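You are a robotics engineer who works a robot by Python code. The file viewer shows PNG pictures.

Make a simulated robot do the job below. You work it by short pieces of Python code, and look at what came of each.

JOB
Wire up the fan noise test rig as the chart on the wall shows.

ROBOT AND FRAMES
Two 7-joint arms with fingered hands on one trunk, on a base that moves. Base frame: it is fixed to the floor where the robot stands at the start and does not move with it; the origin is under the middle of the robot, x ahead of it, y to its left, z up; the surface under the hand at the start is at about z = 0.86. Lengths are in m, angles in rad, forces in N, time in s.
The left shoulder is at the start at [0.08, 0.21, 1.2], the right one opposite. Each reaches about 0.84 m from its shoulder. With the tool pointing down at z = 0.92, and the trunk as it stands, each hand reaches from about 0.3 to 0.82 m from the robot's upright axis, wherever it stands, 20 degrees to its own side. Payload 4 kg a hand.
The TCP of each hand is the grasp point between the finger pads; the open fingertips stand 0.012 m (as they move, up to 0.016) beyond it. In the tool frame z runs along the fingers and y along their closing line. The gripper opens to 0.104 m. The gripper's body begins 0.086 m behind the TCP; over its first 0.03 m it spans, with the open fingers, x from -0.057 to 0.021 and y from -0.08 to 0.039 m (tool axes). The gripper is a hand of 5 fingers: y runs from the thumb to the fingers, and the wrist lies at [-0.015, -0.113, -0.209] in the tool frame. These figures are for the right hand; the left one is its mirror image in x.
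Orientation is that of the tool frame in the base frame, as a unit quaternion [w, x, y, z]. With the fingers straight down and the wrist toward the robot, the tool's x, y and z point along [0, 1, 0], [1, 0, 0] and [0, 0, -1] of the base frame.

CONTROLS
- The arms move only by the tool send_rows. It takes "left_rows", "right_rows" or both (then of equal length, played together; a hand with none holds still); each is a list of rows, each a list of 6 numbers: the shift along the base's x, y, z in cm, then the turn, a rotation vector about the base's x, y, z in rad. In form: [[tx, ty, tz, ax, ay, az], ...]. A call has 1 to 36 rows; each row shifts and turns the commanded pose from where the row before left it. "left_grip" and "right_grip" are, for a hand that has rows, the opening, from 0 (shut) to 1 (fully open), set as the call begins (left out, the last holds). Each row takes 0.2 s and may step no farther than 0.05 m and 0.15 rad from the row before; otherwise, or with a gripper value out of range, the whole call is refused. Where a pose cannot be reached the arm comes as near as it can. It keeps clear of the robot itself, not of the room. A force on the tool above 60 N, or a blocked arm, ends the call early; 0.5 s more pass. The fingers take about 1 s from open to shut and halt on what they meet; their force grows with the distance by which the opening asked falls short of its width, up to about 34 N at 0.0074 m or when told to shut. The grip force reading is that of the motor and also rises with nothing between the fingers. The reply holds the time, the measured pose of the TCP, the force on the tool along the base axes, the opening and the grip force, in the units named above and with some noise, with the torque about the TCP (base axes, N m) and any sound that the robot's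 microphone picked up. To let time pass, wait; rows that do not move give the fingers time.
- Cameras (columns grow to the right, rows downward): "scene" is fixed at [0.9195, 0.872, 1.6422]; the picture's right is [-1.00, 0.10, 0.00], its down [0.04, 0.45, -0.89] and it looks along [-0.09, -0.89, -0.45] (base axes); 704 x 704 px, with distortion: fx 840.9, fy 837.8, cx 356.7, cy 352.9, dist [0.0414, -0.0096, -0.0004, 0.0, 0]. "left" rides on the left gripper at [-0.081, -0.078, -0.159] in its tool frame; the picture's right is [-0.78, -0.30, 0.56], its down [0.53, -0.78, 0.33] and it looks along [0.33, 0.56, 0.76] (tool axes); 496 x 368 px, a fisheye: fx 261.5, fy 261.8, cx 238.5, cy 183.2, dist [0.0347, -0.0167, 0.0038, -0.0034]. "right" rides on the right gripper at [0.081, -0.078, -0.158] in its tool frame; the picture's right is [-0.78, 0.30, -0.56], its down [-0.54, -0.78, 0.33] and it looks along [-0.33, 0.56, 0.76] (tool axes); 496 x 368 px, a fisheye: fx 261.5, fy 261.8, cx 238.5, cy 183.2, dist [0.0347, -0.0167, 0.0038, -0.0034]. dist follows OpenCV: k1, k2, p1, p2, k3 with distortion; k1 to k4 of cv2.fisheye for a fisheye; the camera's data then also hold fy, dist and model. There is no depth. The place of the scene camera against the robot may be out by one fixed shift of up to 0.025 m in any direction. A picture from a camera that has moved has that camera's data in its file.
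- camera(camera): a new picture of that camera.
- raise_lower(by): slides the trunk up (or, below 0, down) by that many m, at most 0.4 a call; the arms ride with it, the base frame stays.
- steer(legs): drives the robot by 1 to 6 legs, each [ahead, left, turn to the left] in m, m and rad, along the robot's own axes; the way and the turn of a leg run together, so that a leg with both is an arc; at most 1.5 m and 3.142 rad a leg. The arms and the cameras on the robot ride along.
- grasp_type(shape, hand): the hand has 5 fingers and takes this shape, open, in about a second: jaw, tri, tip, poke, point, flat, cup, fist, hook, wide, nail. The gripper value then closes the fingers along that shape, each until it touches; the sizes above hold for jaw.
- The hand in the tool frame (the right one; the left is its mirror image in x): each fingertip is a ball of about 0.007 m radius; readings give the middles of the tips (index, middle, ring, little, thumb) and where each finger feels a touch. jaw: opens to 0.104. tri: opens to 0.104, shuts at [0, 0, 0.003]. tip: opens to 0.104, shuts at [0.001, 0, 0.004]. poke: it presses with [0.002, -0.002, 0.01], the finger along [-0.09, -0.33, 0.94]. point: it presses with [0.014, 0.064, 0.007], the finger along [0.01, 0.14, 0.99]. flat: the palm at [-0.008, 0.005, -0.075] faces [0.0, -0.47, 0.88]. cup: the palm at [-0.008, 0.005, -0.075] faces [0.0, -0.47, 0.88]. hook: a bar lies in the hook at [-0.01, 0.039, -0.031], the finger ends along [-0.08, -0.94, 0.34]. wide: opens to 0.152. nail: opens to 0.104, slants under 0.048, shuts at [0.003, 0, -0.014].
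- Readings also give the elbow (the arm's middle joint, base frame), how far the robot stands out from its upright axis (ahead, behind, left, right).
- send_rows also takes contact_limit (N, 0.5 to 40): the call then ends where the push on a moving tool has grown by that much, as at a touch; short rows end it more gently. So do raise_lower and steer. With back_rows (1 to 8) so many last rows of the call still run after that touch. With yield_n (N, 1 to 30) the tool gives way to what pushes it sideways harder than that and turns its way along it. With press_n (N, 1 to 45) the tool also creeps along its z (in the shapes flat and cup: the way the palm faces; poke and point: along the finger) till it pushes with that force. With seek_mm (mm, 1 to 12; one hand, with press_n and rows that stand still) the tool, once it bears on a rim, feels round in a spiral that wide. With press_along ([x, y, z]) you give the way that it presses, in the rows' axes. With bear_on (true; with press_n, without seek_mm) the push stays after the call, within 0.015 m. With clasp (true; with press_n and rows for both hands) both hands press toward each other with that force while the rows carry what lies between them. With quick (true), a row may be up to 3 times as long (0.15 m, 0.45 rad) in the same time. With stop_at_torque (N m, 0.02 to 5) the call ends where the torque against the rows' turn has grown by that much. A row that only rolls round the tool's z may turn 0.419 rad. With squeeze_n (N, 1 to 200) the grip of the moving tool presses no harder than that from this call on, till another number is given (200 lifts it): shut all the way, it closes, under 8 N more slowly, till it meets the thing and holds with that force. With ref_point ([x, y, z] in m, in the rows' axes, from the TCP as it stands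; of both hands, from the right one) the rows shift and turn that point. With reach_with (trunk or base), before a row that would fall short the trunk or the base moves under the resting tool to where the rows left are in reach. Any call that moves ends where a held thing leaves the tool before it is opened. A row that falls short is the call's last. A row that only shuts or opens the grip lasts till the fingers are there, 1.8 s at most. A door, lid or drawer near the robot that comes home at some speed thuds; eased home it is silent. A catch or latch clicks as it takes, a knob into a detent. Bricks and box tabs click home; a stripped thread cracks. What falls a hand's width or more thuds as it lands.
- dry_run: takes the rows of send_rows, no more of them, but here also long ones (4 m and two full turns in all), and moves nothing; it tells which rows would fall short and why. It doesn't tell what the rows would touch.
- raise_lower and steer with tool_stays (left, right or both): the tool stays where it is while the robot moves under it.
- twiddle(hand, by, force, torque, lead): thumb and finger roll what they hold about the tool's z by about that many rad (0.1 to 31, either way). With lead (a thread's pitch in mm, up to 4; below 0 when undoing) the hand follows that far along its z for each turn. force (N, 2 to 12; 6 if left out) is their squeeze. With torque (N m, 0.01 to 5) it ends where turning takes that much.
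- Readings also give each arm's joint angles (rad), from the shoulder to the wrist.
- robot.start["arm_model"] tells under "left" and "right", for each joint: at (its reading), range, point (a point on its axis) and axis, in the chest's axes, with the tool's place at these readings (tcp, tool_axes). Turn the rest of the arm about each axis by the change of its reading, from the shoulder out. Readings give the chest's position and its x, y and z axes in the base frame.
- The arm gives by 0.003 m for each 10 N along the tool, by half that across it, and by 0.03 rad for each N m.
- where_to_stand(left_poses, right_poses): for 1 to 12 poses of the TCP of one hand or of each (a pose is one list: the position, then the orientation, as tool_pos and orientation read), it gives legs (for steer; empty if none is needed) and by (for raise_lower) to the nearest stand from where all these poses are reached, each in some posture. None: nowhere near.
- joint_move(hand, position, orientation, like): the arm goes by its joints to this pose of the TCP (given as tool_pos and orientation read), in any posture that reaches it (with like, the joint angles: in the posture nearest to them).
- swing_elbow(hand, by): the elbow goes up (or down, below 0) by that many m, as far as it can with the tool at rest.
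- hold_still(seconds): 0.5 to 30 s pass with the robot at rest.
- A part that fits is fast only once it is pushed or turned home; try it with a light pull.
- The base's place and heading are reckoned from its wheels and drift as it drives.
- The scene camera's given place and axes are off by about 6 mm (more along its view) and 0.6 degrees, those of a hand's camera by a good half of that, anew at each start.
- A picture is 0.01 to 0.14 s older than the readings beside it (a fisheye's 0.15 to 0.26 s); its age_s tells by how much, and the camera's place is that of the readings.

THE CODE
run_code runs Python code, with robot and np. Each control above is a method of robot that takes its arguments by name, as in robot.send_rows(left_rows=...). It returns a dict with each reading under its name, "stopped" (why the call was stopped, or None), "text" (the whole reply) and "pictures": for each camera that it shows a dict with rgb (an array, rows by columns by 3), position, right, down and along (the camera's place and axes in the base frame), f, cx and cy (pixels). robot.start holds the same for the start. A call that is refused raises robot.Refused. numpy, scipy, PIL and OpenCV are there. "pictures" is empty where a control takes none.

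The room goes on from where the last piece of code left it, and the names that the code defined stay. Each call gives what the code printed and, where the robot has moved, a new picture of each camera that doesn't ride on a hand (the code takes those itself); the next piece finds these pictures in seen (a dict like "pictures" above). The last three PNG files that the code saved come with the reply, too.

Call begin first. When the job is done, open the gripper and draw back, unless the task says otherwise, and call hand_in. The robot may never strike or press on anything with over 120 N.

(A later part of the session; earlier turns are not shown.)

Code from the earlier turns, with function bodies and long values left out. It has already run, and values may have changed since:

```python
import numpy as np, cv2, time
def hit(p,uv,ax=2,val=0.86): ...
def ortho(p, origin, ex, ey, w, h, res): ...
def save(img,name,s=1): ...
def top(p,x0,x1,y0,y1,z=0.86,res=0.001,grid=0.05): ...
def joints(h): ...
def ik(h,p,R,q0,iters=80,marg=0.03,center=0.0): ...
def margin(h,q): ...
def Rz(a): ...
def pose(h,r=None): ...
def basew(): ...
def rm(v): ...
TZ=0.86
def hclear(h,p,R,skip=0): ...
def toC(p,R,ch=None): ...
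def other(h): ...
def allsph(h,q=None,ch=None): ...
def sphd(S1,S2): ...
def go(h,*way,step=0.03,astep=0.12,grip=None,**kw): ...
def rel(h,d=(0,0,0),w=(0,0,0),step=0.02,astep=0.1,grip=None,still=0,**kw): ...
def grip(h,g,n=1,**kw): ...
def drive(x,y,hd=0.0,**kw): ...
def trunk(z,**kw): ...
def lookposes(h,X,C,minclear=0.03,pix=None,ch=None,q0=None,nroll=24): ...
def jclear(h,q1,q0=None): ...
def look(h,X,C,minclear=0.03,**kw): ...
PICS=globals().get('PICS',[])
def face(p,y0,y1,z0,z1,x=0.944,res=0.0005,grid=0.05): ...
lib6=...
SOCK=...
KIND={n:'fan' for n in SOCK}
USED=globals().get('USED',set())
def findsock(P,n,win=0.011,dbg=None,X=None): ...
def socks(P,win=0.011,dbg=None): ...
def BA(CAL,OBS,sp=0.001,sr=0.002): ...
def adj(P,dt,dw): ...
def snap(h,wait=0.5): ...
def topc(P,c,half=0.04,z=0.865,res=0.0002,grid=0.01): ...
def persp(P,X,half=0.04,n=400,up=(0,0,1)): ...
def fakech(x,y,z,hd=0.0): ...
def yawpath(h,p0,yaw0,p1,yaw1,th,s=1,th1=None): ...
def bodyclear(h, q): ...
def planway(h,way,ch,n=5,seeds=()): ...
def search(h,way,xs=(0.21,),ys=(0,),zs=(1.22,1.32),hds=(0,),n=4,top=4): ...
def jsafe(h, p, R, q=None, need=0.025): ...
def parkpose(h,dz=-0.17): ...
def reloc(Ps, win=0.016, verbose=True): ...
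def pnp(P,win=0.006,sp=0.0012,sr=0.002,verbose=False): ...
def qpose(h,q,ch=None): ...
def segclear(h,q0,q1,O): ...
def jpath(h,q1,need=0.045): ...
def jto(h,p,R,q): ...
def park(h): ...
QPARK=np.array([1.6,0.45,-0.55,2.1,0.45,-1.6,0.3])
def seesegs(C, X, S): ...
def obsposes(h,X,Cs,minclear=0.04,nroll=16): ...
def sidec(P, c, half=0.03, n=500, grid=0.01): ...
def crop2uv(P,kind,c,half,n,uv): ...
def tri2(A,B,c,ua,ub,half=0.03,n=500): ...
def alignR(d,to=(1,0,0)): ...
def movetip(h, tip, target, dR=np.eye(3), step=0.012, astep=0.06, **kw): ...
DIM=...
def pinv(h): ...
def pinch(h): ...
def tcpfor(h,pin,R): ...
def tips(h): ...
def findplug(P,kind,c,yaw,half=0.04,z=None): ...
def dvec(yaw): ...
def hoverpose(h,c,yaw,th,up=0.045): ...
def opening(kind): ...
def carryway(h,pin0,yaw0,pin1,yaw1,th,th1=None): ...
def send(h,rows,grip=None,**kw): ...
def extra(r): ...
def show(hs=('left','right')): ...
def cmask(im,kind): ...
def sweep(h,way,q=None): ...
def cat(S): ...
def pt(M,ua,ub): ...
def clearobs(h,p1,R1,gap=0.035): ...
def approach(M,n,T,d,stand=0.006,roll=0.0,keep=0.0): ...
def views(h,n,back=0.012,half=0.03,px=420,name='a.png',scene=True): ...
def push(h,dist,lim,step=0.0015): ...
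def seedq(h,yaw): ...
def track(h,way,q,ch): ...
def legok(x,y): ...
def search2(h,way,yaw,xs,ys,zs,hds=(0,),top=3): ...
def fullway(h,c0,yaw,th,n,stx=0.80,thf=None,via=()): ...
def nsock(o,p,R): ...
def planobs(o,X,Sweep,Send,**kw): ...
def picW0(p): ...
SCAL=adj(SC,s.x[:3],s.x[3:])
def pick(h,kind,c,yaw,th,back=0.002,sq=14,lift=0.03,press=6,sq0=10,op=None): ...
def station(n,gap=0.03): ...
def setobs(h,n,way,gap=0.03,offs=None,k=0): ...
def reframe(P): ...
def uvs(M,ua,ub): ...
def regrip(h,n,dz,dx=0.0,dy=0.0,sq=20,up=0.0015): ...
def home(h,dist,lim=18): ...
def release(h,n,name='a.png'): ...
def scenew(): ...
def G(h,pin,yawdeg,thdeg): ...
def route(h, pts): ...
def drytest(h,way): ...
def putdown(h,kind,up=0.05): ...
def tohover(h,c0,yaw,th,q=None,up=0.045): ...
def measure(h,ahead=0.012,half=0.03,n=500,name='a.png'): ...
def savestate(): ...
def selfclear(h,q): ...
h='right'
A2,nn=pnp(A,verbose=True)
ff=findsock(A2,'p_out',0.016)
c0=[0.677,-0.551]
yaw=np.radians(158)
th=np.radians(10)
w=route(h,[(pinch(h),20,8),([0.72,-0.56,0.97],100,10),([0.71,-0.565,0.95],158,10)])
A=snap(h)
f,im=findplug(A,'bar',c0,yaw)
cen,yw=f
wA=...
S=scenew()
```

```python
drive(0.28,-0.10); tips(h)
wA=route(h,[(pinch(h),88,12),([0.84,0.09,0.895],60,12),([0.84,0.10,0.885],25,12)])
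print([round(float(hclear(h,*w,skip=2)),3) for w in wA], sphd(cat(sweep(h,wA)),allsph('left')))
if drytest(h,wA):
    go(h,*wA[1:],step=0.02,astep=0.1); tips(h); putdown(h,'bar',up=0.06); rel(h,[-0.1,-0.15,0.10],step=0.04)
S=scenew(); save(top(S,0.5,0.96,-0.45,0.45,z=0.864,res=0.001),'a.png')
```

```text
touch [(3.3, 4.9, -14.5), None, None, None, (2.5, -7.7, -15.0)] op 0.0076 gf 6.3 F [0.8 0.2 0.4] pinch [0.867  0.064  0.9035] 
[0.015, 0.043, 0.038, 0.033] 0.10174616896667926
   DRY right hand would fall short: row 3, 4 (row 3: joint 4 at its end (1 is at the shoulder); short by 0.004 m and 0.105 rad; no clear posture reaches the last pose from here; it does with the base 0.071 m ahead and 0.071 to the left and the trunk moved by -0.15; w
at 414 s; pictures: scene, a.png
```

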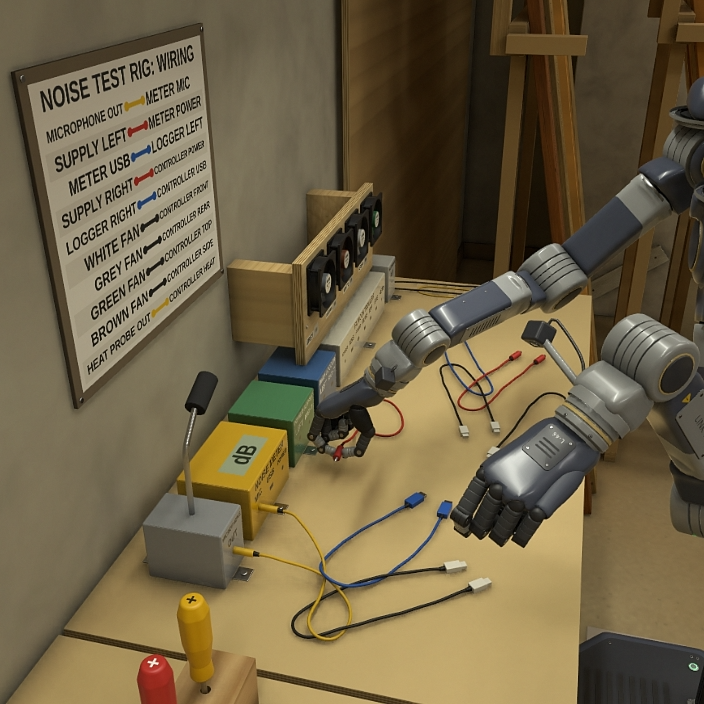

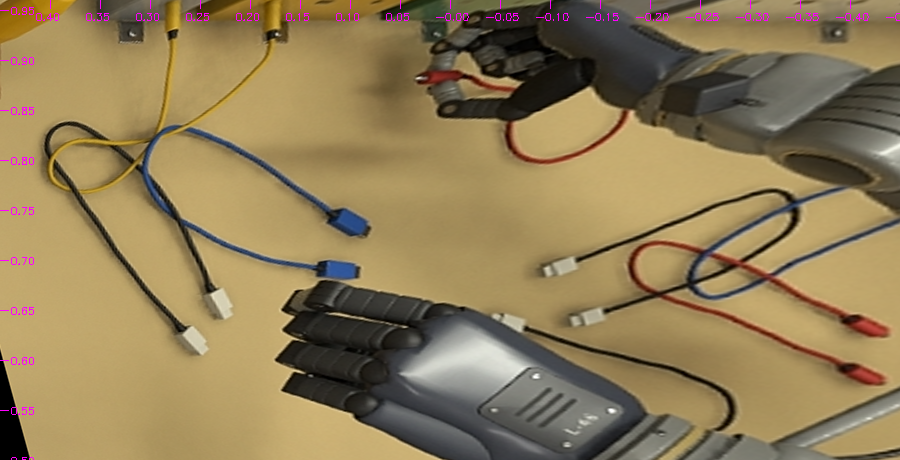

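```python
for pin,yy in (([0.82,0.05,0.885],20),([0.81,0.03,0.885],20),([0.81,0.03,0.885],30),([0.81,0.03,0.885],45)):
    wA=route(h,[(pinch(h),88,12),(pin,yy,12)])
    if drytest(h,wA+[G(h,[pin[0],pin[1],0.866],yy,12)]): break
print(pin,yy)
go(h,*wA[1:],step=0.02,astep=0.1); tips(h); putdown(h,'bar',up=0.06); rel(h,[-0.08,-0.12,0.10],step=0.04)
A=snap(h); reloc([A]); save(np.hstack([top(P,0.6,0.96,-0.3,0.2,z=0.864,res=0.0008) for P in (A,scenew())]),'a.png')
```

```text
DRY right hand would fall short: row 4, 5 (row 4: joint 4 at its end (1 is at the shoulder); short by 0.008 m and 0.192 rad; the last pose is in reach with the trunk moved by -0.1 m; with reach_with the robot looks for a place from which the rows are in reach)
   DRY right hand would fall short: row 5 (row 5: joint 4 at its end (1 is at the shoulder); short by 0.011 m and 0.0 rad; the last pose is in reach with the trunk moved by -0.05 m; with reach_with the robot looks for a place from which the rows are in reach)
[0.81, 0.03, 0.885] 30
   SHORT right 0.0051 0.002
   touch [(2.9, 5.3, -14.6), None, None, None, (3.1, -6.9, -16.2)] op 0.0076 gf 6.0 F [-0.8  1.6  0.6] pinch [0.8061 0.0282 0.8878] 
   [stopped in row 5 (right hand): contact]
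reloc n=11 [-1.8  2.2 -0.1 -3.1] rms px 0.09
at 426 s; pictures: scene, a.png
```

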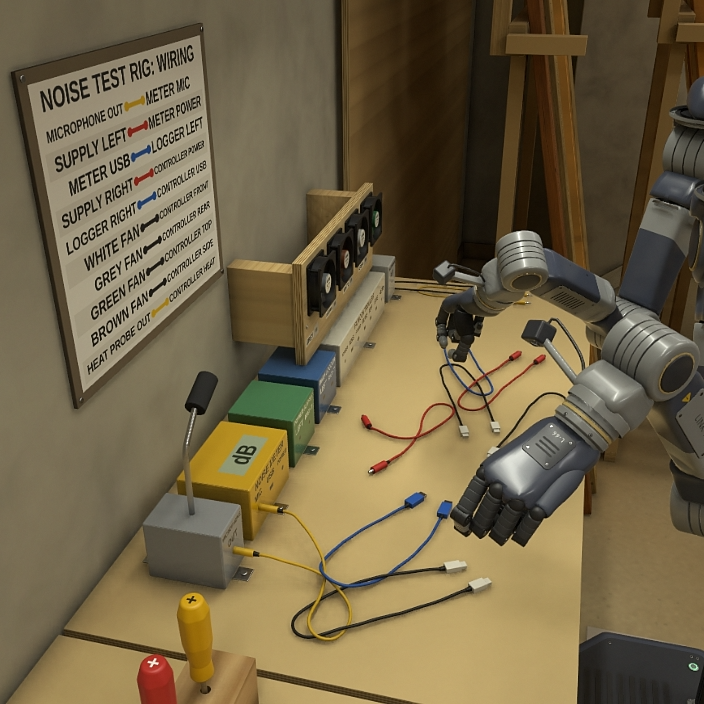

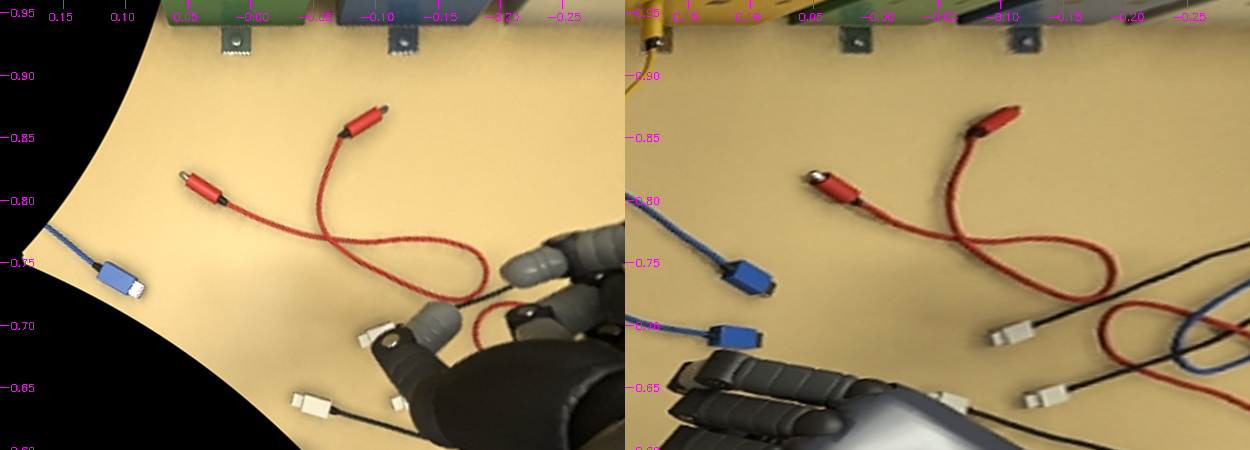

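```python
lib21=r'''
def insway(h,c0,yaw,thd,n,zc=0.905,via=()):
    # pick, lift, carry to the station before socket n, push in
    yd=np.degrees(yaw); st=station(n); zc=max(zc,0.905)
    pts=[([c0[0],c0[1],TZ+0.007],yd,thd),([c0[0],c0[1],0.895],yd,thd)]+list(via)+[(st-[0.04,0,0],0,thd),(st,0,thd)]
    return route(h,pts),G(h,SOCK[n]-[0.008,0,0],0,max(thd-4,8))
'''
open('lib21.py','w').write(lib21); exec(lib21)
c0=[0.811,0.037]; yaw=np.radians(58); n='s_left'
w,e=insway('right',c0,yaw,18,n); oR=search2('right',w+[e],yaw,xs=(0.22,0.26,0.3),ys=(0.05,0.1,0.15,0.22),zs=(1.2,1.26))
w,e=insway('left',c0,yaw,18,n); oL=search2('left',w+[e],yaw,xs=(0.28,0.32),ys=(-0.42,-0.35,-0.25),zs=(1.22,1.3),hds=(0,0.4))
```

```text
plan right 0.13 (0.26, 0.15, 1.26, 0.0) [ 0.63  0.56 -1.31  1.51 -0.01 -1.2   1.43] [-0.32  1.2  -0.58  0.16 -0.13 -1.46  2.19] m 0.13 q2 0.59 c 0.074
  plan right 0.09 (0.3, 0.1, 1.26, 0.0) [ 0.54  0.47 -1.32  1.59 -0.14 -1.31  1.53] [-0.39  1.08 -0.46  0.4  -0.25 -1.63  2.24] m 0.09 q2 0.49 c 0.074
  plan right 0.04 (0.26, 0.15, 1.2, 0.0) [ 0.62  0.68 -1.29  1.63  0.1  -1.37  1.43] [-0.25  1.2  -0.62  0.4  -0.1  -1.65  2.12] m 0.04 q2 0.72 c 0.052
  plan left 0.27 (0.28, -0.42, 1.3, 0.0) [ 0.29  0.92 -0.25  0.41 -0.43 -1.65  2.56] [ 0.31  0.92 -0.2   0.53 -0.49 -1.15  1.63] m 0.27 q2 0.54 c 0.041
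  plan left 0.17 (0.28, -0.35, 1.3, 0.0) [ 0.15  0.85 -0.17  0.53 -0.47 -1.76  2.63] [ 0.14  0.85 -0.04  0.64 -0.63 -1.25  1.68] m 0.17 q2 0.48 c 0.041
  plan left 0.10 (0.32, -0.35, 1.3, 0.0) [ 0.15  0.66 -0.1   0.83 -0.56 -1.85  2.55] [ 0.09  0.69  0.08  0.92 -0.68 -1.31  1.57] m 0.10 q2 0.35 c 0.041
at 426 s; pictures: none, as the robot has not moved
```

```python
lib22=r'''
def stage(h,n,kind,c0,yaw,thd,base,cz,q,half=0.04):
    for k in (h,other(h)):
        if pose(k)[0][2]<1.0 or pose(k)[0][0]>0.78: rel(k,[min(0,0.74-pose(k)[0][0]),0,max(0,1.04-pose(k)[0][2])],step=0.04)
    if np.abs(joints(other(h))-QPARK).max()>0.4: park(other(h))
    drive(*base); trunk(cz)
    tohover(h,c0,yaw,np.radians(thd),q); show(h)
    A=snap(h); f,im=findplug(A,kind,c0,yaw,half=half); save(im,'a.png'); return f
def bring(h,n,f,thd,via=(),gap=0.03,offs=None,mid=True,**kw):
    kind=KIND[n]; cen,yw=f; w,e=insway(h,cen,yw,thd,n,via=via)
    if not drytest(h,w+[e]): return None
    setobs(h,n,w+[e],offs=offs)
    if not pick(h,kind,cen,yw,np.radians(thd),**kw): return None
    r=go(h,*w[2:-1],step=0.022,astep=0.11)
    if r['stopped']: return None
    A=snap(h,0.5); reloc([A],win=0.012)
    r=go(h,w[-1],step=0.015)
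    return measure(h)
'''
open('lib22.py','w').write(lib22); exec(lib22)
h='left'
f=stage(h,n,'bar',c0,yaw,18,(0.28,-0.41),1.31,oL[0][2])
```

```text
Traceback (most recent call last):
  File "code69", line 22, in <module>
    f=stage(h,n,'bar',c0,yaw,18,(0.28,-0.41),1.31,oL[0][2])
AssertionError: 0.019375514444492654
at 435 s; pictures: scene
```

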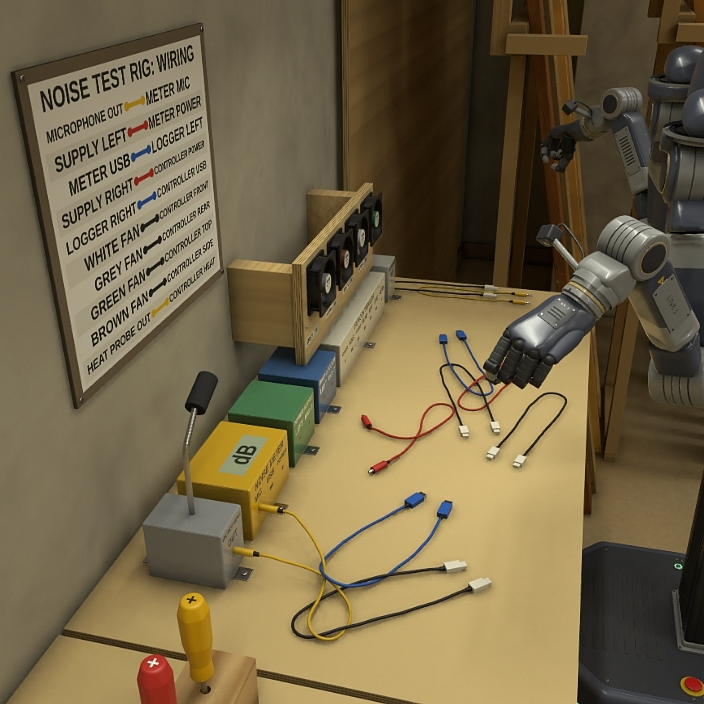

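```python
lib23=r'''
def tohover(h,c0,yaw,th,q=None,up=0.045):
    hp,hR=hoverpose(h,c0,yaw,th,up); q=seedq(h,yaw-basew()[2]) if q is None else q; sg=1 if h=='right' else -1
    for dy,dz in ((0,0.10),(0.35*sg,0.08),(0.7*sg,0.08),(-0.4*sg,0.08),(0,0.04)):
        R=Rz(dy)@hR; p=hp+[-0.02,0,dz]; q1,e=ik(h,*toC(p,R),q,iters=40,center=0.1)
        if e<1e-3 and margin(h,q1)>0.1: break
    jto(h,p,R,q1); go(h,(hp+[0,0,0.015],hR),(hp,hR),step=0.035)
'''
open('lib23.py','w').write(lib23); exec(lib23)
f=stage(h,n,'bar',c0,yaw,18,(0.28,-0.41),1.31,oL[0][2])
if f: M=bring(h,n,f,18,op=0.022/0.104); show()
```

```text
t 441.8 base [ 0.279  -0.4098  0.0002] cz 1.3099
  left [0.8075 0.008  0.8899] z [ 0.16  0.27 -0.95] F [-0.3  0.2  0.1] op 0.021 q [ 0.21  0.81 -0.14  0.68 -0.53 -1.83  2.51]
   plug bar [0.8073 0.0419] yaw 56.5 len 29.7 wid 12.8
  obs 5 5.18 [ 0.7027 -0.2029  1.0228] [-0.07  0.96  0.26] [-0.15  0.49 -0.5   1.21  1.37 -1.22  2.02] (-0.1, 0.4, 0.14) (60, 90) socks 2
   [stopped in row 6 (left hand): contact]
   touch [(0.7, 9.0, -10.2), None, None, None, (-0.8, -9.2, -11.1)] op 0.0086 gf 5.4 F [-0.2 -0.1  5.2] pinch [0.8069 0.0394 0.8683] 
   touch [(-4.0, 4.1, -13.4), None, None, None, (-1.4, -8.0, -14.1)] op 0.0061 gf 5.9 F [ 1.  -0.4 -0.2] pinch [0.807  0.0394 0.8951] 
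reloc: too few 1
   touch [(-2.2, 3.2, -8.8), None, None, None, (-1.7, -8.5, -9.2)] op 0.0053 gf 5.7 F [ 0.1  0.5 -0.2] pinch [0.8849 0.0366 0.9034] 
   sockets seen 0 0 c [0.8969 0.0366 0.9004]
t 460.5 base [ 0.2788 -0.4097  0.0002] cz 1.3104
  left [0.8865 0.0386 0.8887] z [ 0.31 -0.   -0.95] F [ 0.1  0.5 -0.2] op 0.0053 q [ 0.43  0.64 -0.28  0.99 -0.44 -1.23  1.58]
  right [ 0.7024 -0.2029  1.0217] z [-0.07  0.96  0.26] F [-0.1  0.5 -0.3] op 0.024 q [-0.15  0.49 -0.51  1.22  1.37 -1.22  2.02]
at 461 s; pictures: scene, a.png
```

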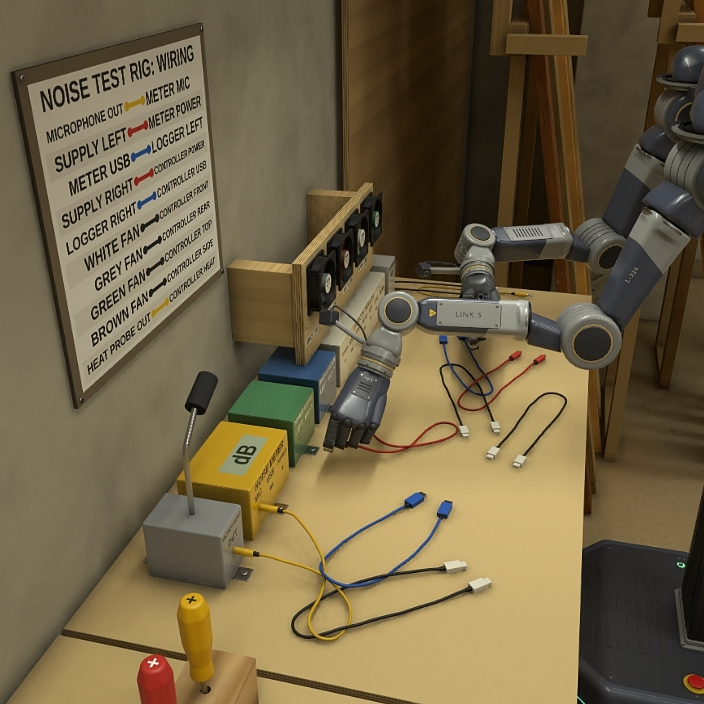

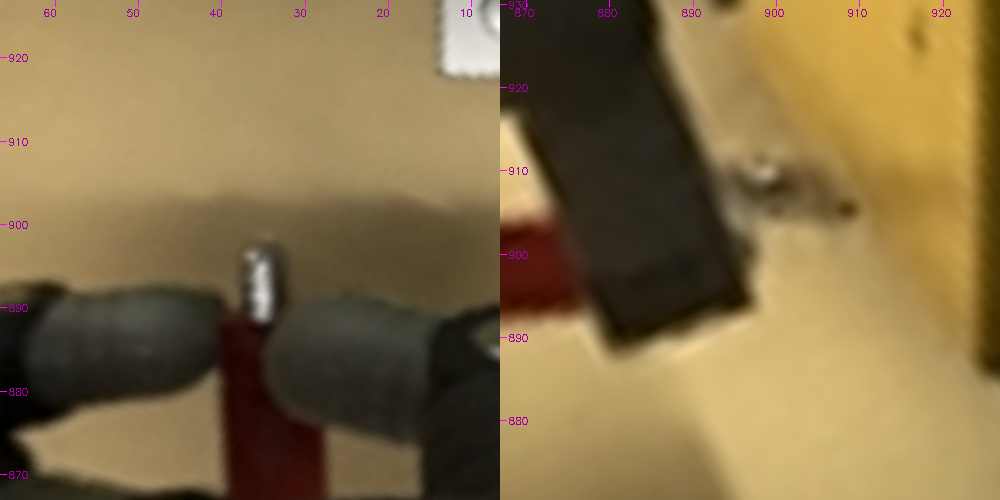

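```python
ims=[PICS[-3],PICS[-2]]
save(np.hstack([P['rgb'] for P in ims]),'a.png',1.8)
P=PICS[-3]; p,R=P['tool']['left']; c=p+R@pinv('left'); print(c,P['r'].get('left_touch'),P['r']['left_opening'],P['r']['left_grip_force'],P['r']['left_contact_force'])
save(topc(P,c,0.03,z=c[2]-0.002),'b.png')
```

```text
[0.8459 0.0362 0.9038] [[-0.0018, 0.0033, -0.0109], None, None, None, [-0.0021, -0.0076, -0.011]] 0.0056 5.8 [0.7, -0.2, -0.3]
at 461 s; pictures: a.png, b.png
```

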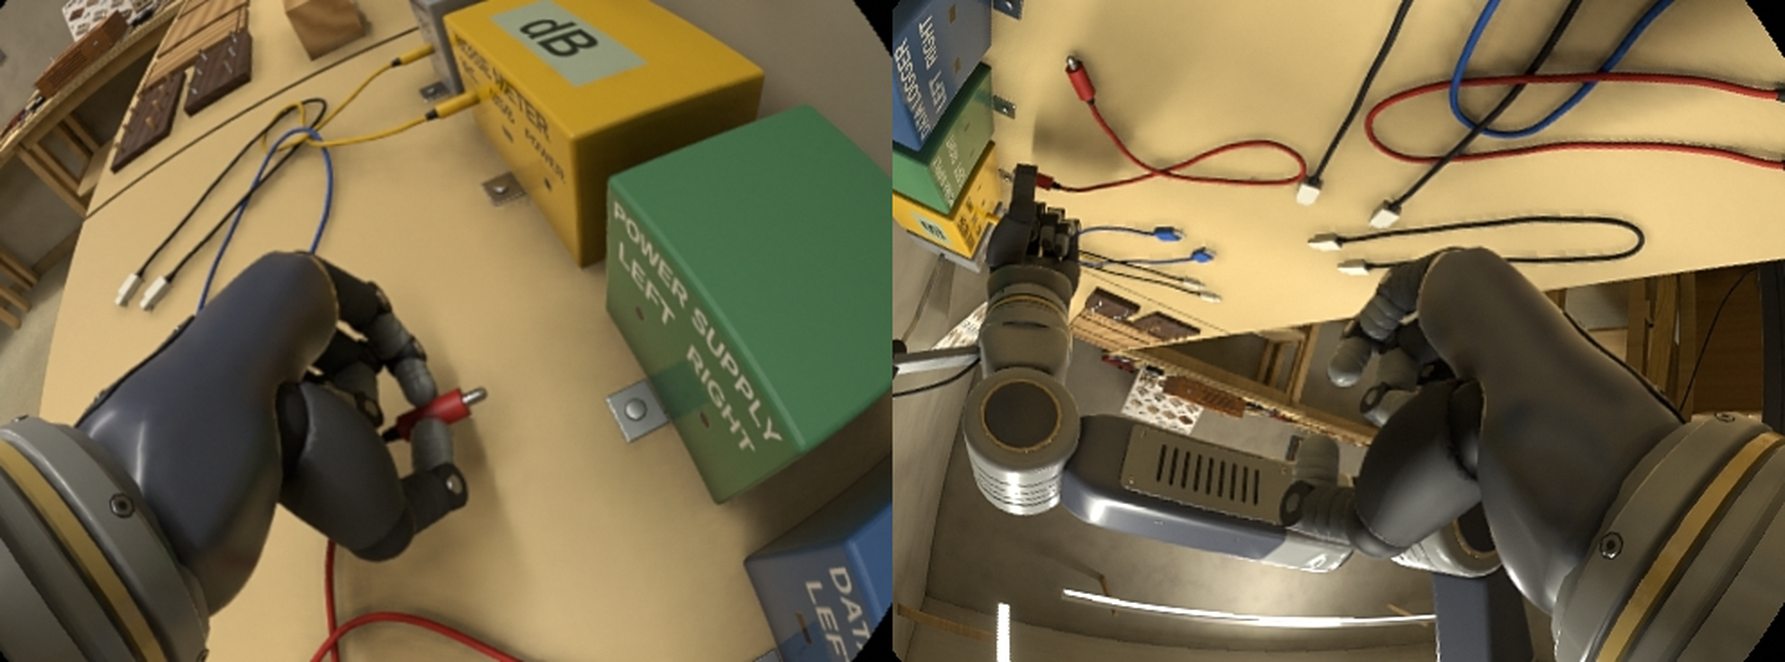

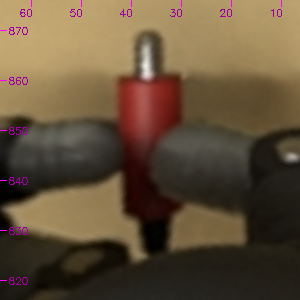

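```python
go(h,G(h,[0.85,0.0365,0.875],0,18),step=0.012); tips(h)
rel(h,[0,0,-0.012],step=0.002,contact_limit=2); grip(h,0.22); rel(h,[0,0,0.03],step=0.015)
go(h,G(h,[0.80,0.025,0.91],5,8),step=0.03)
A=snap(h); print(list(socks(A))); reloc([A]); f,im=findplug(A,'bar',[0.835,0.04],0.2,half=0.05); save(im,'a.png')
dbg=[]
for nn in ('s_left','s_right','m_pow'):
    X=SOCK[nn]; dbg.append(ortho(A,[X[0],X[1]+0.02,X[2]+0.02],[0,-1,0],[0,0,-1],0.04,0.04,0.0002))
save(np.hstack(dbg),'b.png')
```

```text
touch [(-2.0, 2.7, -9.1), None, None, None, (-0.9, -8.2, -9.2)] op 0.0053 gf 6.2 F [ 0.1 -0.2 -1. ] pinch [0.8487 0.0366 0.8758] 
   [stopped in row 4 (left hand): contact]
['s_left', 's_right']
reloc n=2 [ 0.7 -3.5  0.1 -0.7] rms px 0.38
   plug bar [0.8483 0.0482] yaw 36.0 len 29.6 wid 12.5
at 467 s; pictures: scene, a.png, b.png
```

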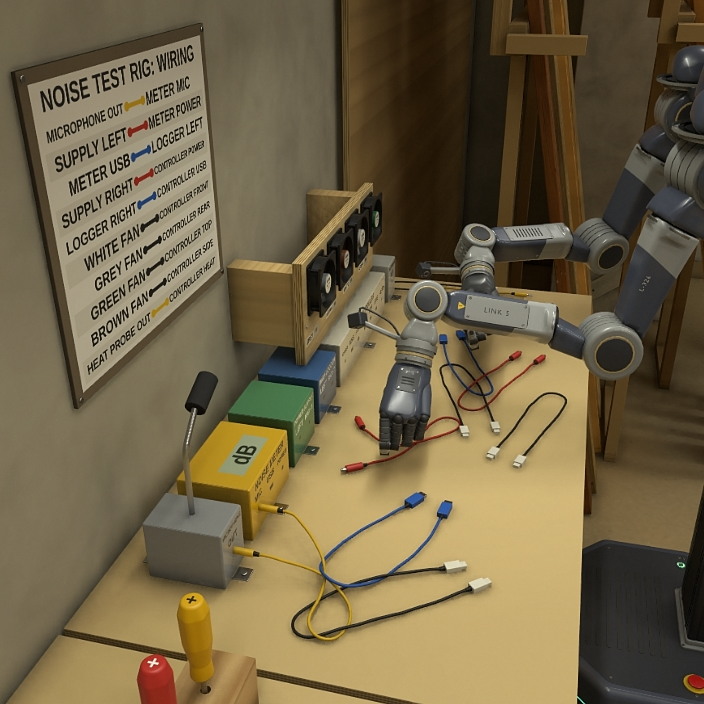

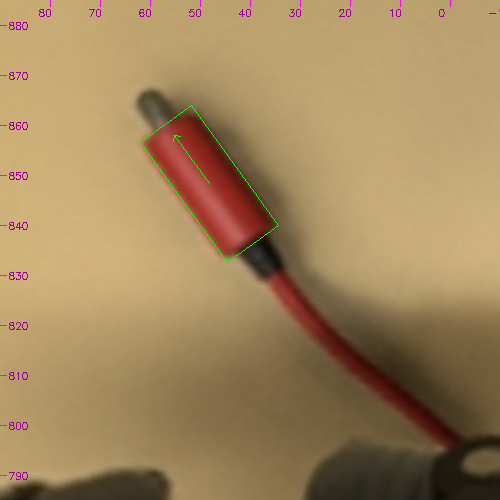

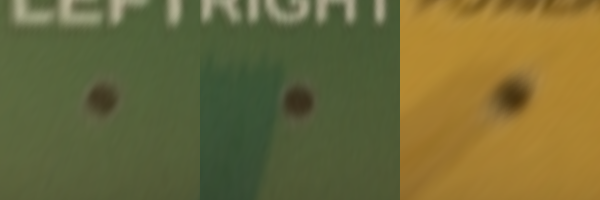

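```python
s=lib6[lib6.index('def findsock'):].replace('v[0]/dist<0.35','v[0]/dist<0.24').replace('sc<0.8','sc<0.7')
open('lib24.py','w').write(s); exec(s)
A=snap(h,0); print({k:(np.round((v[1]-SOCK[k])*1000,1),round(float(v[2]),2)) for k,v in socks(A).items()}); reloc([A]); f,im=findplug(A,'bar',[0.848,0.048],0.6)
M=bring(h,n,f,8,op=0.022/0.104,sq=16); show()
```

```text
{'m_usb': (array([ 0. , -4.1,  1.2]), 0.96), 'm_pow': (array([ 0. , -2.3,  0.8]), 0.95), 's_left': (array([ 0. , -0.5,  0.1]), 0.96), 's_right': (array([ 0. ,  0.3, -0.2]), 0.89)}
reloc n=4 [ 1.7 -3.1  0.7  4.8] rms px 0.47
   plug bar [0.8478 0.0482] yaw 35.9 len 29.9 wid 12.5
  obs 5 3.78 [ 0.7027 -0.2029  1.0228] [-0.07  0.96  0.26] [-0.16  0.49 -0.51  1.22  1.37 -1.2   2.02] (-0.1, 0.4, 0.14) (60, 90) socks 2
   [stopped in row 5 (left hand): contact]
   touch [(-2.8, 8.2, -9.6), None, None, None, (0.0, -7.4, -10.5)] op 0.0098 gf 8.7 F [-0.4  0.1  5.4] pinch [0.8463 0.0477 0.8678] 
   touch [(-4.2, 4.6, -13.1), None, None, None, (-2.8, -7.4, -14.0)] op 0.0057 gf 7.3 F [-0.6 -0.2 -0.2] pinch [0.8452 0.0477 0.8973] 
reloc: too few 0
   touch [(-3.2, 4.1, -13.0), None, None, None, (-2.8, -7.0, -14.7)] op 0.006 gf 7.3 F [-0.   0.2 -0.1] pinch [0.8839 0.0367 0.9028] 
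   sockets seen 0 2 c [0.8959 0.0367 0.8998]
t 481.6 base [ 0.2812 -0.4164  0.0043] cz 1.3096
  left [0.883  0.0386 0.888 ] z [ 0.14 -0.01 -0.99] F [-0.   0.2 -0.1] op 0.006 q [ 0.37  0.76 -0.23  0.82 -0.46 -1.32  1.5 ]
  right [ 0.7035 -0.2023  1.0228] z [-0.07  0.96  0.26] F [-0.4 -0.8 -0. ] op 0.024 q [-0.16  0.48 -0.51  1.23  1.36 -1.2   2.03]
at 482 s; pictures: scene, a.png
```

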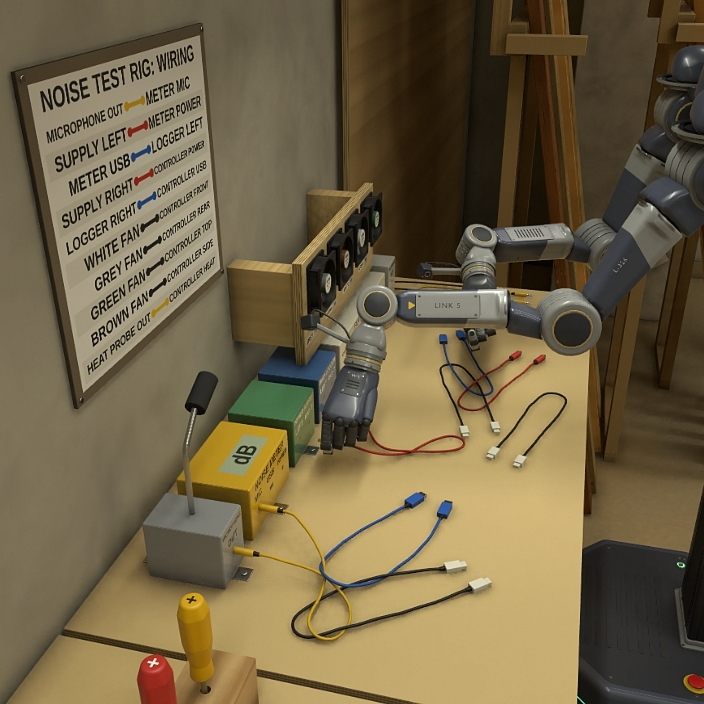

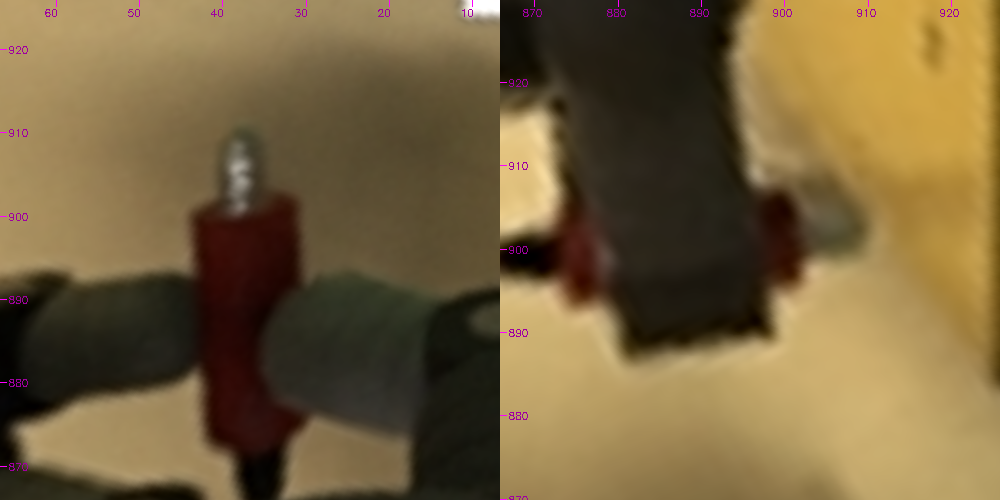

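```python
lib25=r'''
def axis(M,fa,fb,ra,rb,n):
    Fr=pt(M,fa,fb); Re=pt(M,ra,rb); d=(Fr-Re)/np.linalg.norm(Fr-Re); return Fr+DIM[KIND[n]]['T']*d,d
def enter(M,n,T,d,lim=3,stand=0.004,roll=0.0,more=0.008,scene=True):
    h=M['h']
    if not approach(M,n,T,d,stand=stand,roll=roll): return None
    m,r=push(h,stand+more,lim,step=0.001); return views(h,n,px=360,scene=scene)
'''
open('lib25.py','w').write(lib25); exec(lib25)
T,d=axis(M,(245,208),(802,238),(257,445),(557,253),n)
V=enter(M,n,T,d)
```

```text
pt [0.9017 0.0363 0.9016] [array([ 0.5, -0. ]), array([0.1, 0.2])]
   pt [0.8725 0.0358 0.8998] [array([0.1, 0. ]), array([0., 0.])]
   pitch 3.5 yaw 0.9 new tilt 4.7 clear 0.017
   observer aside 0.00 gap 0.068
   arrival error [ 2.2  0.1 -0.6]
   [stopped in row 11 (left hand): contact]
   moved [ 7.  -0.3  0.3]
   touch [(-2.5, 4.3, -13.1), None, None, None, (-1.7, -6.2, -14.5)] op 0.006 gf 15.0 F [-1.4 -0.2  0.8] pinch [0.9185 0.037  0.9023]
at 486 s; pictures: scene, a.png
```

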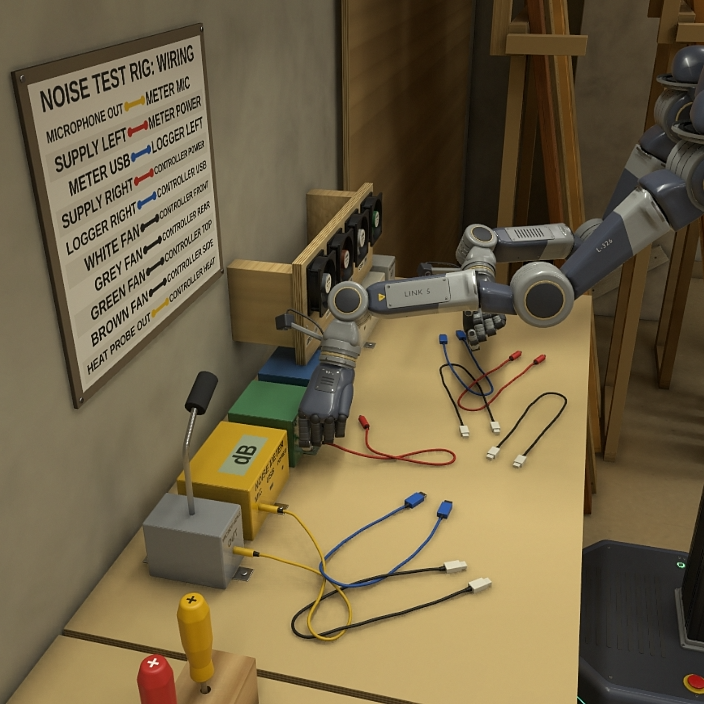

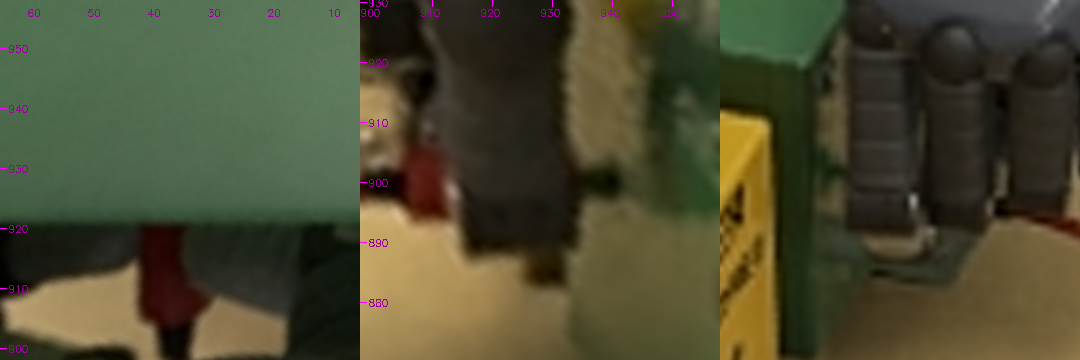

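```python
grip(h,0.0,squeeze_n=22)
r=home(h,0.014,16)
V=views(h,n,px=360,scene=False)
```

```text
[stopped in row 12 (left hand): contact]
   moved [ 6.   0.9 -2.3]
   touch [(-2.3, 4.0, -11.4), None, None, None, (-1.5, -7.8, -15.5)] op 0.0058 gf 22.0 F [-7.3 -1.8  2.1] pinch [0.9235 0.0382 0.9011]
at 491 s; pictures: scene, a.png
```

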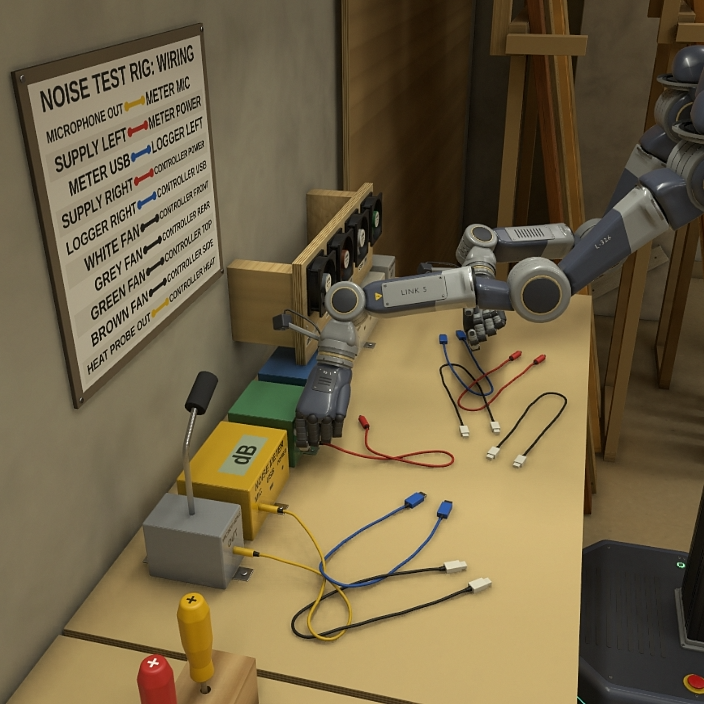

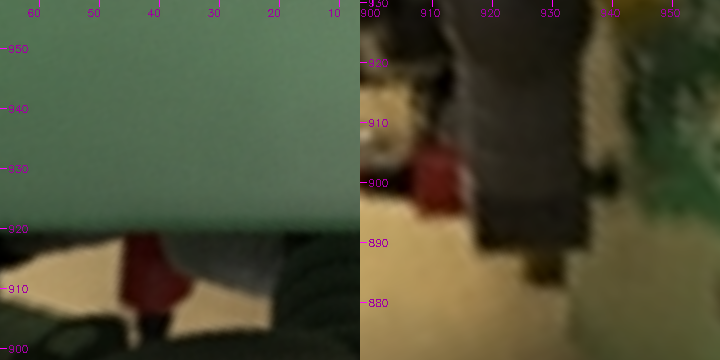

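```python
rel(h,[-0.003,-0.003,0.0003],step=0.0015,still=3); tips(h)
V=views(h,n,px=360,scene=False,name='b.png')
r=send(h,[[0.]*6]*8,press_n=12,press_along=[1,0,0]); tips(h)
V=views(h,n,px=360,scene=False)
```

```text
touch [(-2.5, 4.7, -13.2), None, None, None, (-3.3, -6.4, -14.9)] op 0.0052 gf 22.5 F [-2.5  0.9 -0. ] pinch [0.9214 0.035  0.9034] 
   touch [(-3.3, 4.8, -11.5), None, None, None, (-1.6, -7.2, -15.6)] op 0.0055 gf 22.3 F [-9.2 -0.3  0.6] pinch [0.925  0.0342 0.9014]
at 497 s; pictures: scene, b.png, a.png
```

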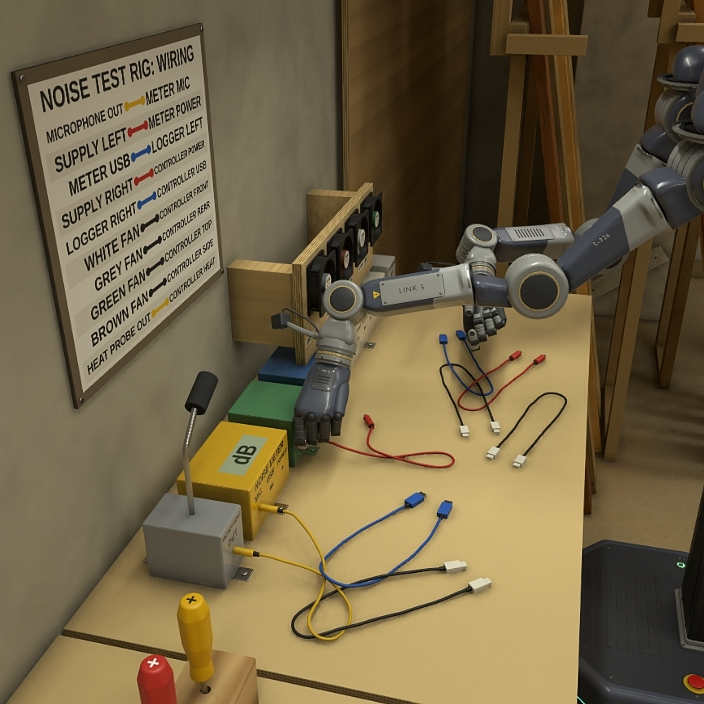

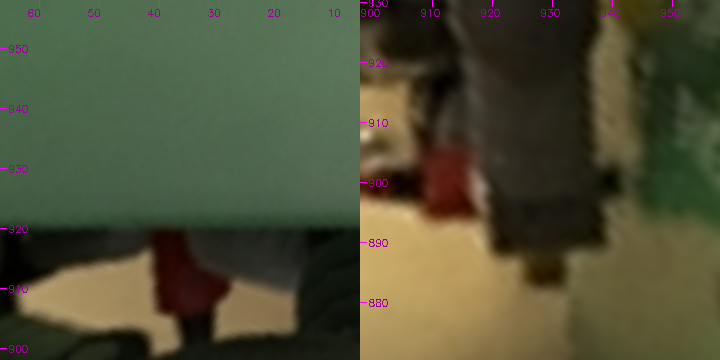

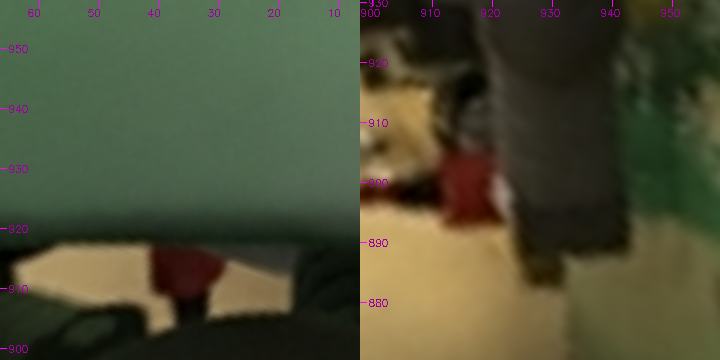

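```python
rel(h,[0,0.0007,0.0005],still=1)
r=send(h,[[0.]*6]*10,press_n=18,press_along=[1,0,0]); tips(h)
V=views(h,n,px=360,scene=False)
```

```text
[heard: snap]
   touch [(-4.2, 4.3, -13.1), None, None, None, (0.9, -7.5, -15.0)] op 0.0058 gf 21.3 F [-15.4  -1.2   3.2] pinch [0.9318 0.0368 0.9018]
at 501 s; pictures: scene, a.png
```

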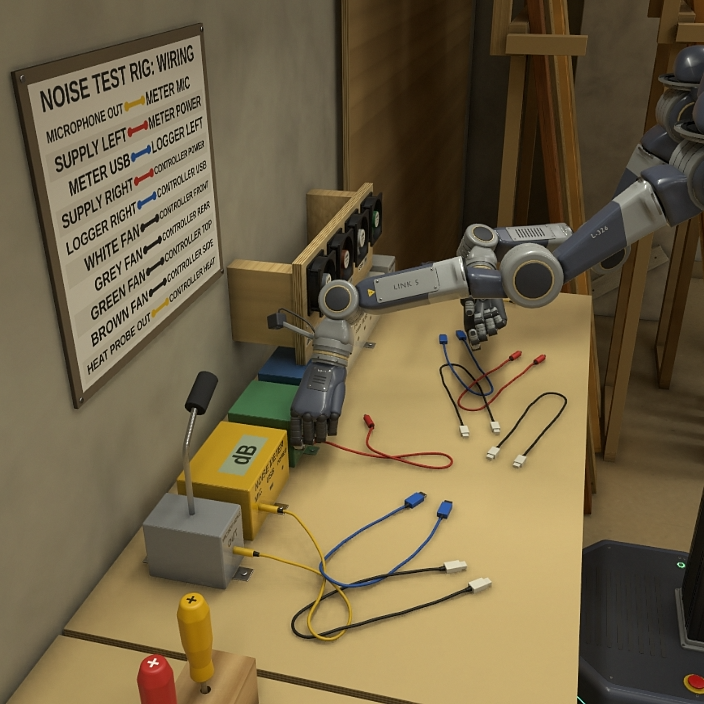

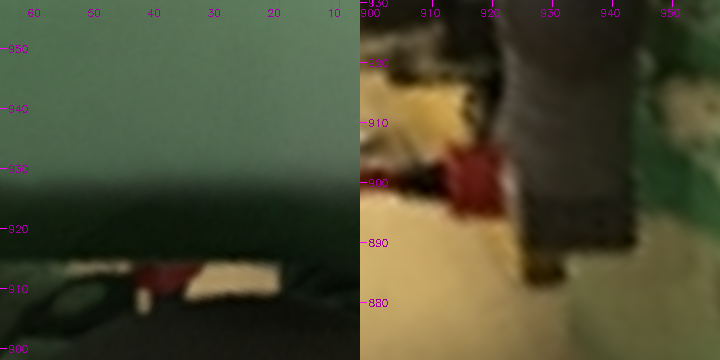

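```python
rel(h,[-0.004,0,0],step=0.002); release(h,n,'b.png')
A=snap(h,0); c0=hit(SCAL,[[368,421]],2,0.866)[0][:2]; print(c0)
save(top(scenew(),0.6,0.96,-0.3,0.2,z=0.864,res=0.001),'a.png')
n='m_pow'; yaw=np.radians(-72)
via=[([0.80,0.0,0.95],-45,10),([0.82,0.10,0.93],-10,10)]
w,e=insway('left',c0,yaw,10,n,via=via); oL=search2('left',w+[e],yaw,xs=(0.3,0.34),ys=(-0.35,-0.28,-0.2,-0.12),zs=(1.27,1.32))
```

```text
[ 0.8586 -0.0933]
  plan left 0.38 (0.3, -0.35, 1.27, 0.0) [ 1.03  0.69 -1.41  1.45  0.37 -0.99  0.81] [ 0.52  1.03 -0.85  0.61  0.05 -1.34  1.65] m 0.46 q2 0.63 c 0.098
  plan left 0.33 (0.3, -0.28, 1.27, 0.0) [ 0.85  0.67 -1.41  1.47  0.24 -1.07  1.01] [ 0.43  0.97 -0.82  0.73 -0.01 -1.47  1.75] m 0.33 q2 0.59 c 0.098
  plan left 0.30 (0.34, -0.35, 1.27, 0.0) [ 1.22  0.6  -1.52  1.6   0.31 -1.03  0.77] [ 0.65  0.89 -0.83  0.89 -0.04 -1.45  1.62] m 0.43 q2 0.50 c 0.090
at 507 s; pictures: scene, b.png, a.png
```

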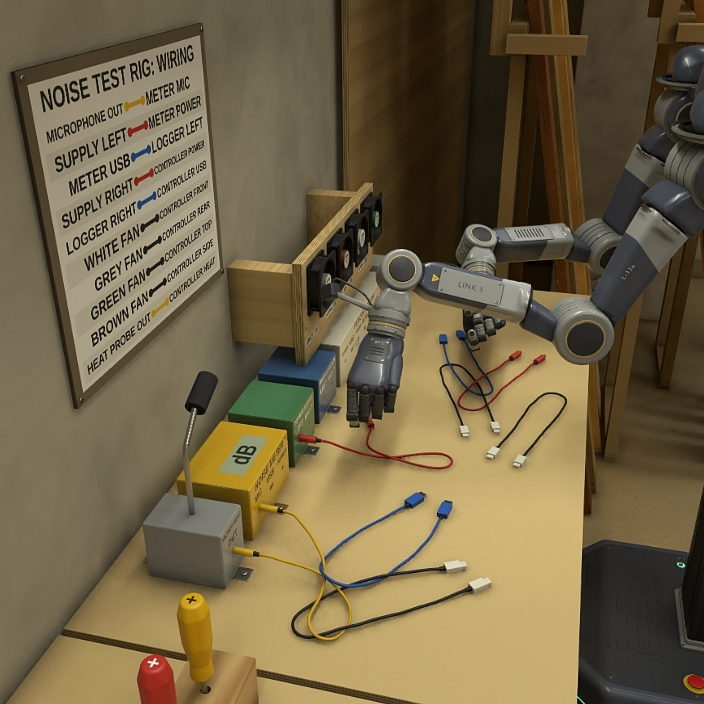

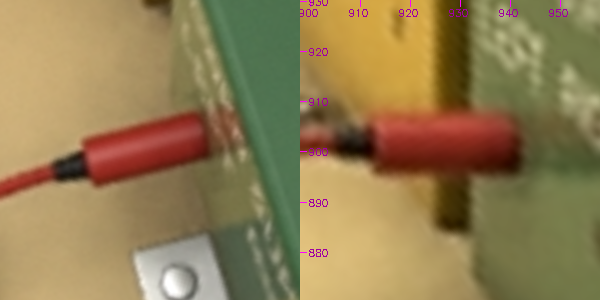

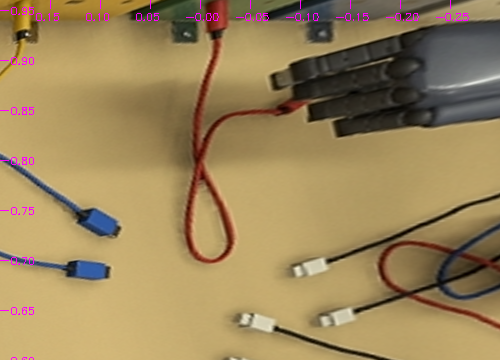

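```python
print([round(float(hclear(h,*x,skip=2)),3) for x in w+[e]])
f=stage(h,n,'bar',c0,yaw,10,(0.31,-0.30),1.27,oL[1][2])
A=snap(h,0); reloc([A]); f,im=findplug(A,'bar',c0,yaw); save(im,'b.png')
if f: M=bring(h,n,f,10,via=via,op=0.022/0.104,sq=16,back=0.003); show()
```

```text
[0.016, 0.028, 0.099, 0.089, 0.079, 0.052, 0.046, -0.002]
t 521.5 base [ 0.3112 -0.2971  0.0013] cz 1.2688
  left [ 0.8388 -0.068   0.8892] z [ 0.06 -0.16 -0.99] F [ 0.5 -0.2  1.5] op 0.0226 q [ 1.12  0.58 -1.43  1.74  0.24 -1.19  0.82]
   plug bar [ 0.8568 -0.0933] yaw -58.0 len 29.3 wid 12.9
reloc n=7 [0.1 1.9 0.3 0.6] rms px 0.20
   plug bar [ 0.857  -0.0909] yaw -58.0 len 29.4 wid 12.9
Traceback (most recent call last):
  File "code79", line 4, in <module>
    if f: M=bring(h,n,f,10,via=via,op=0.022/0.104,sq=16,back=0.003); show()
            ~~~~~^^^^^^^^^^^^^^^^^^^^^^^^^^^^^^^^^^^^^^^^^^^^^^^^^^
RuntimeError: no observer
at 522 s; pictures: scene, a.png, b.png
```

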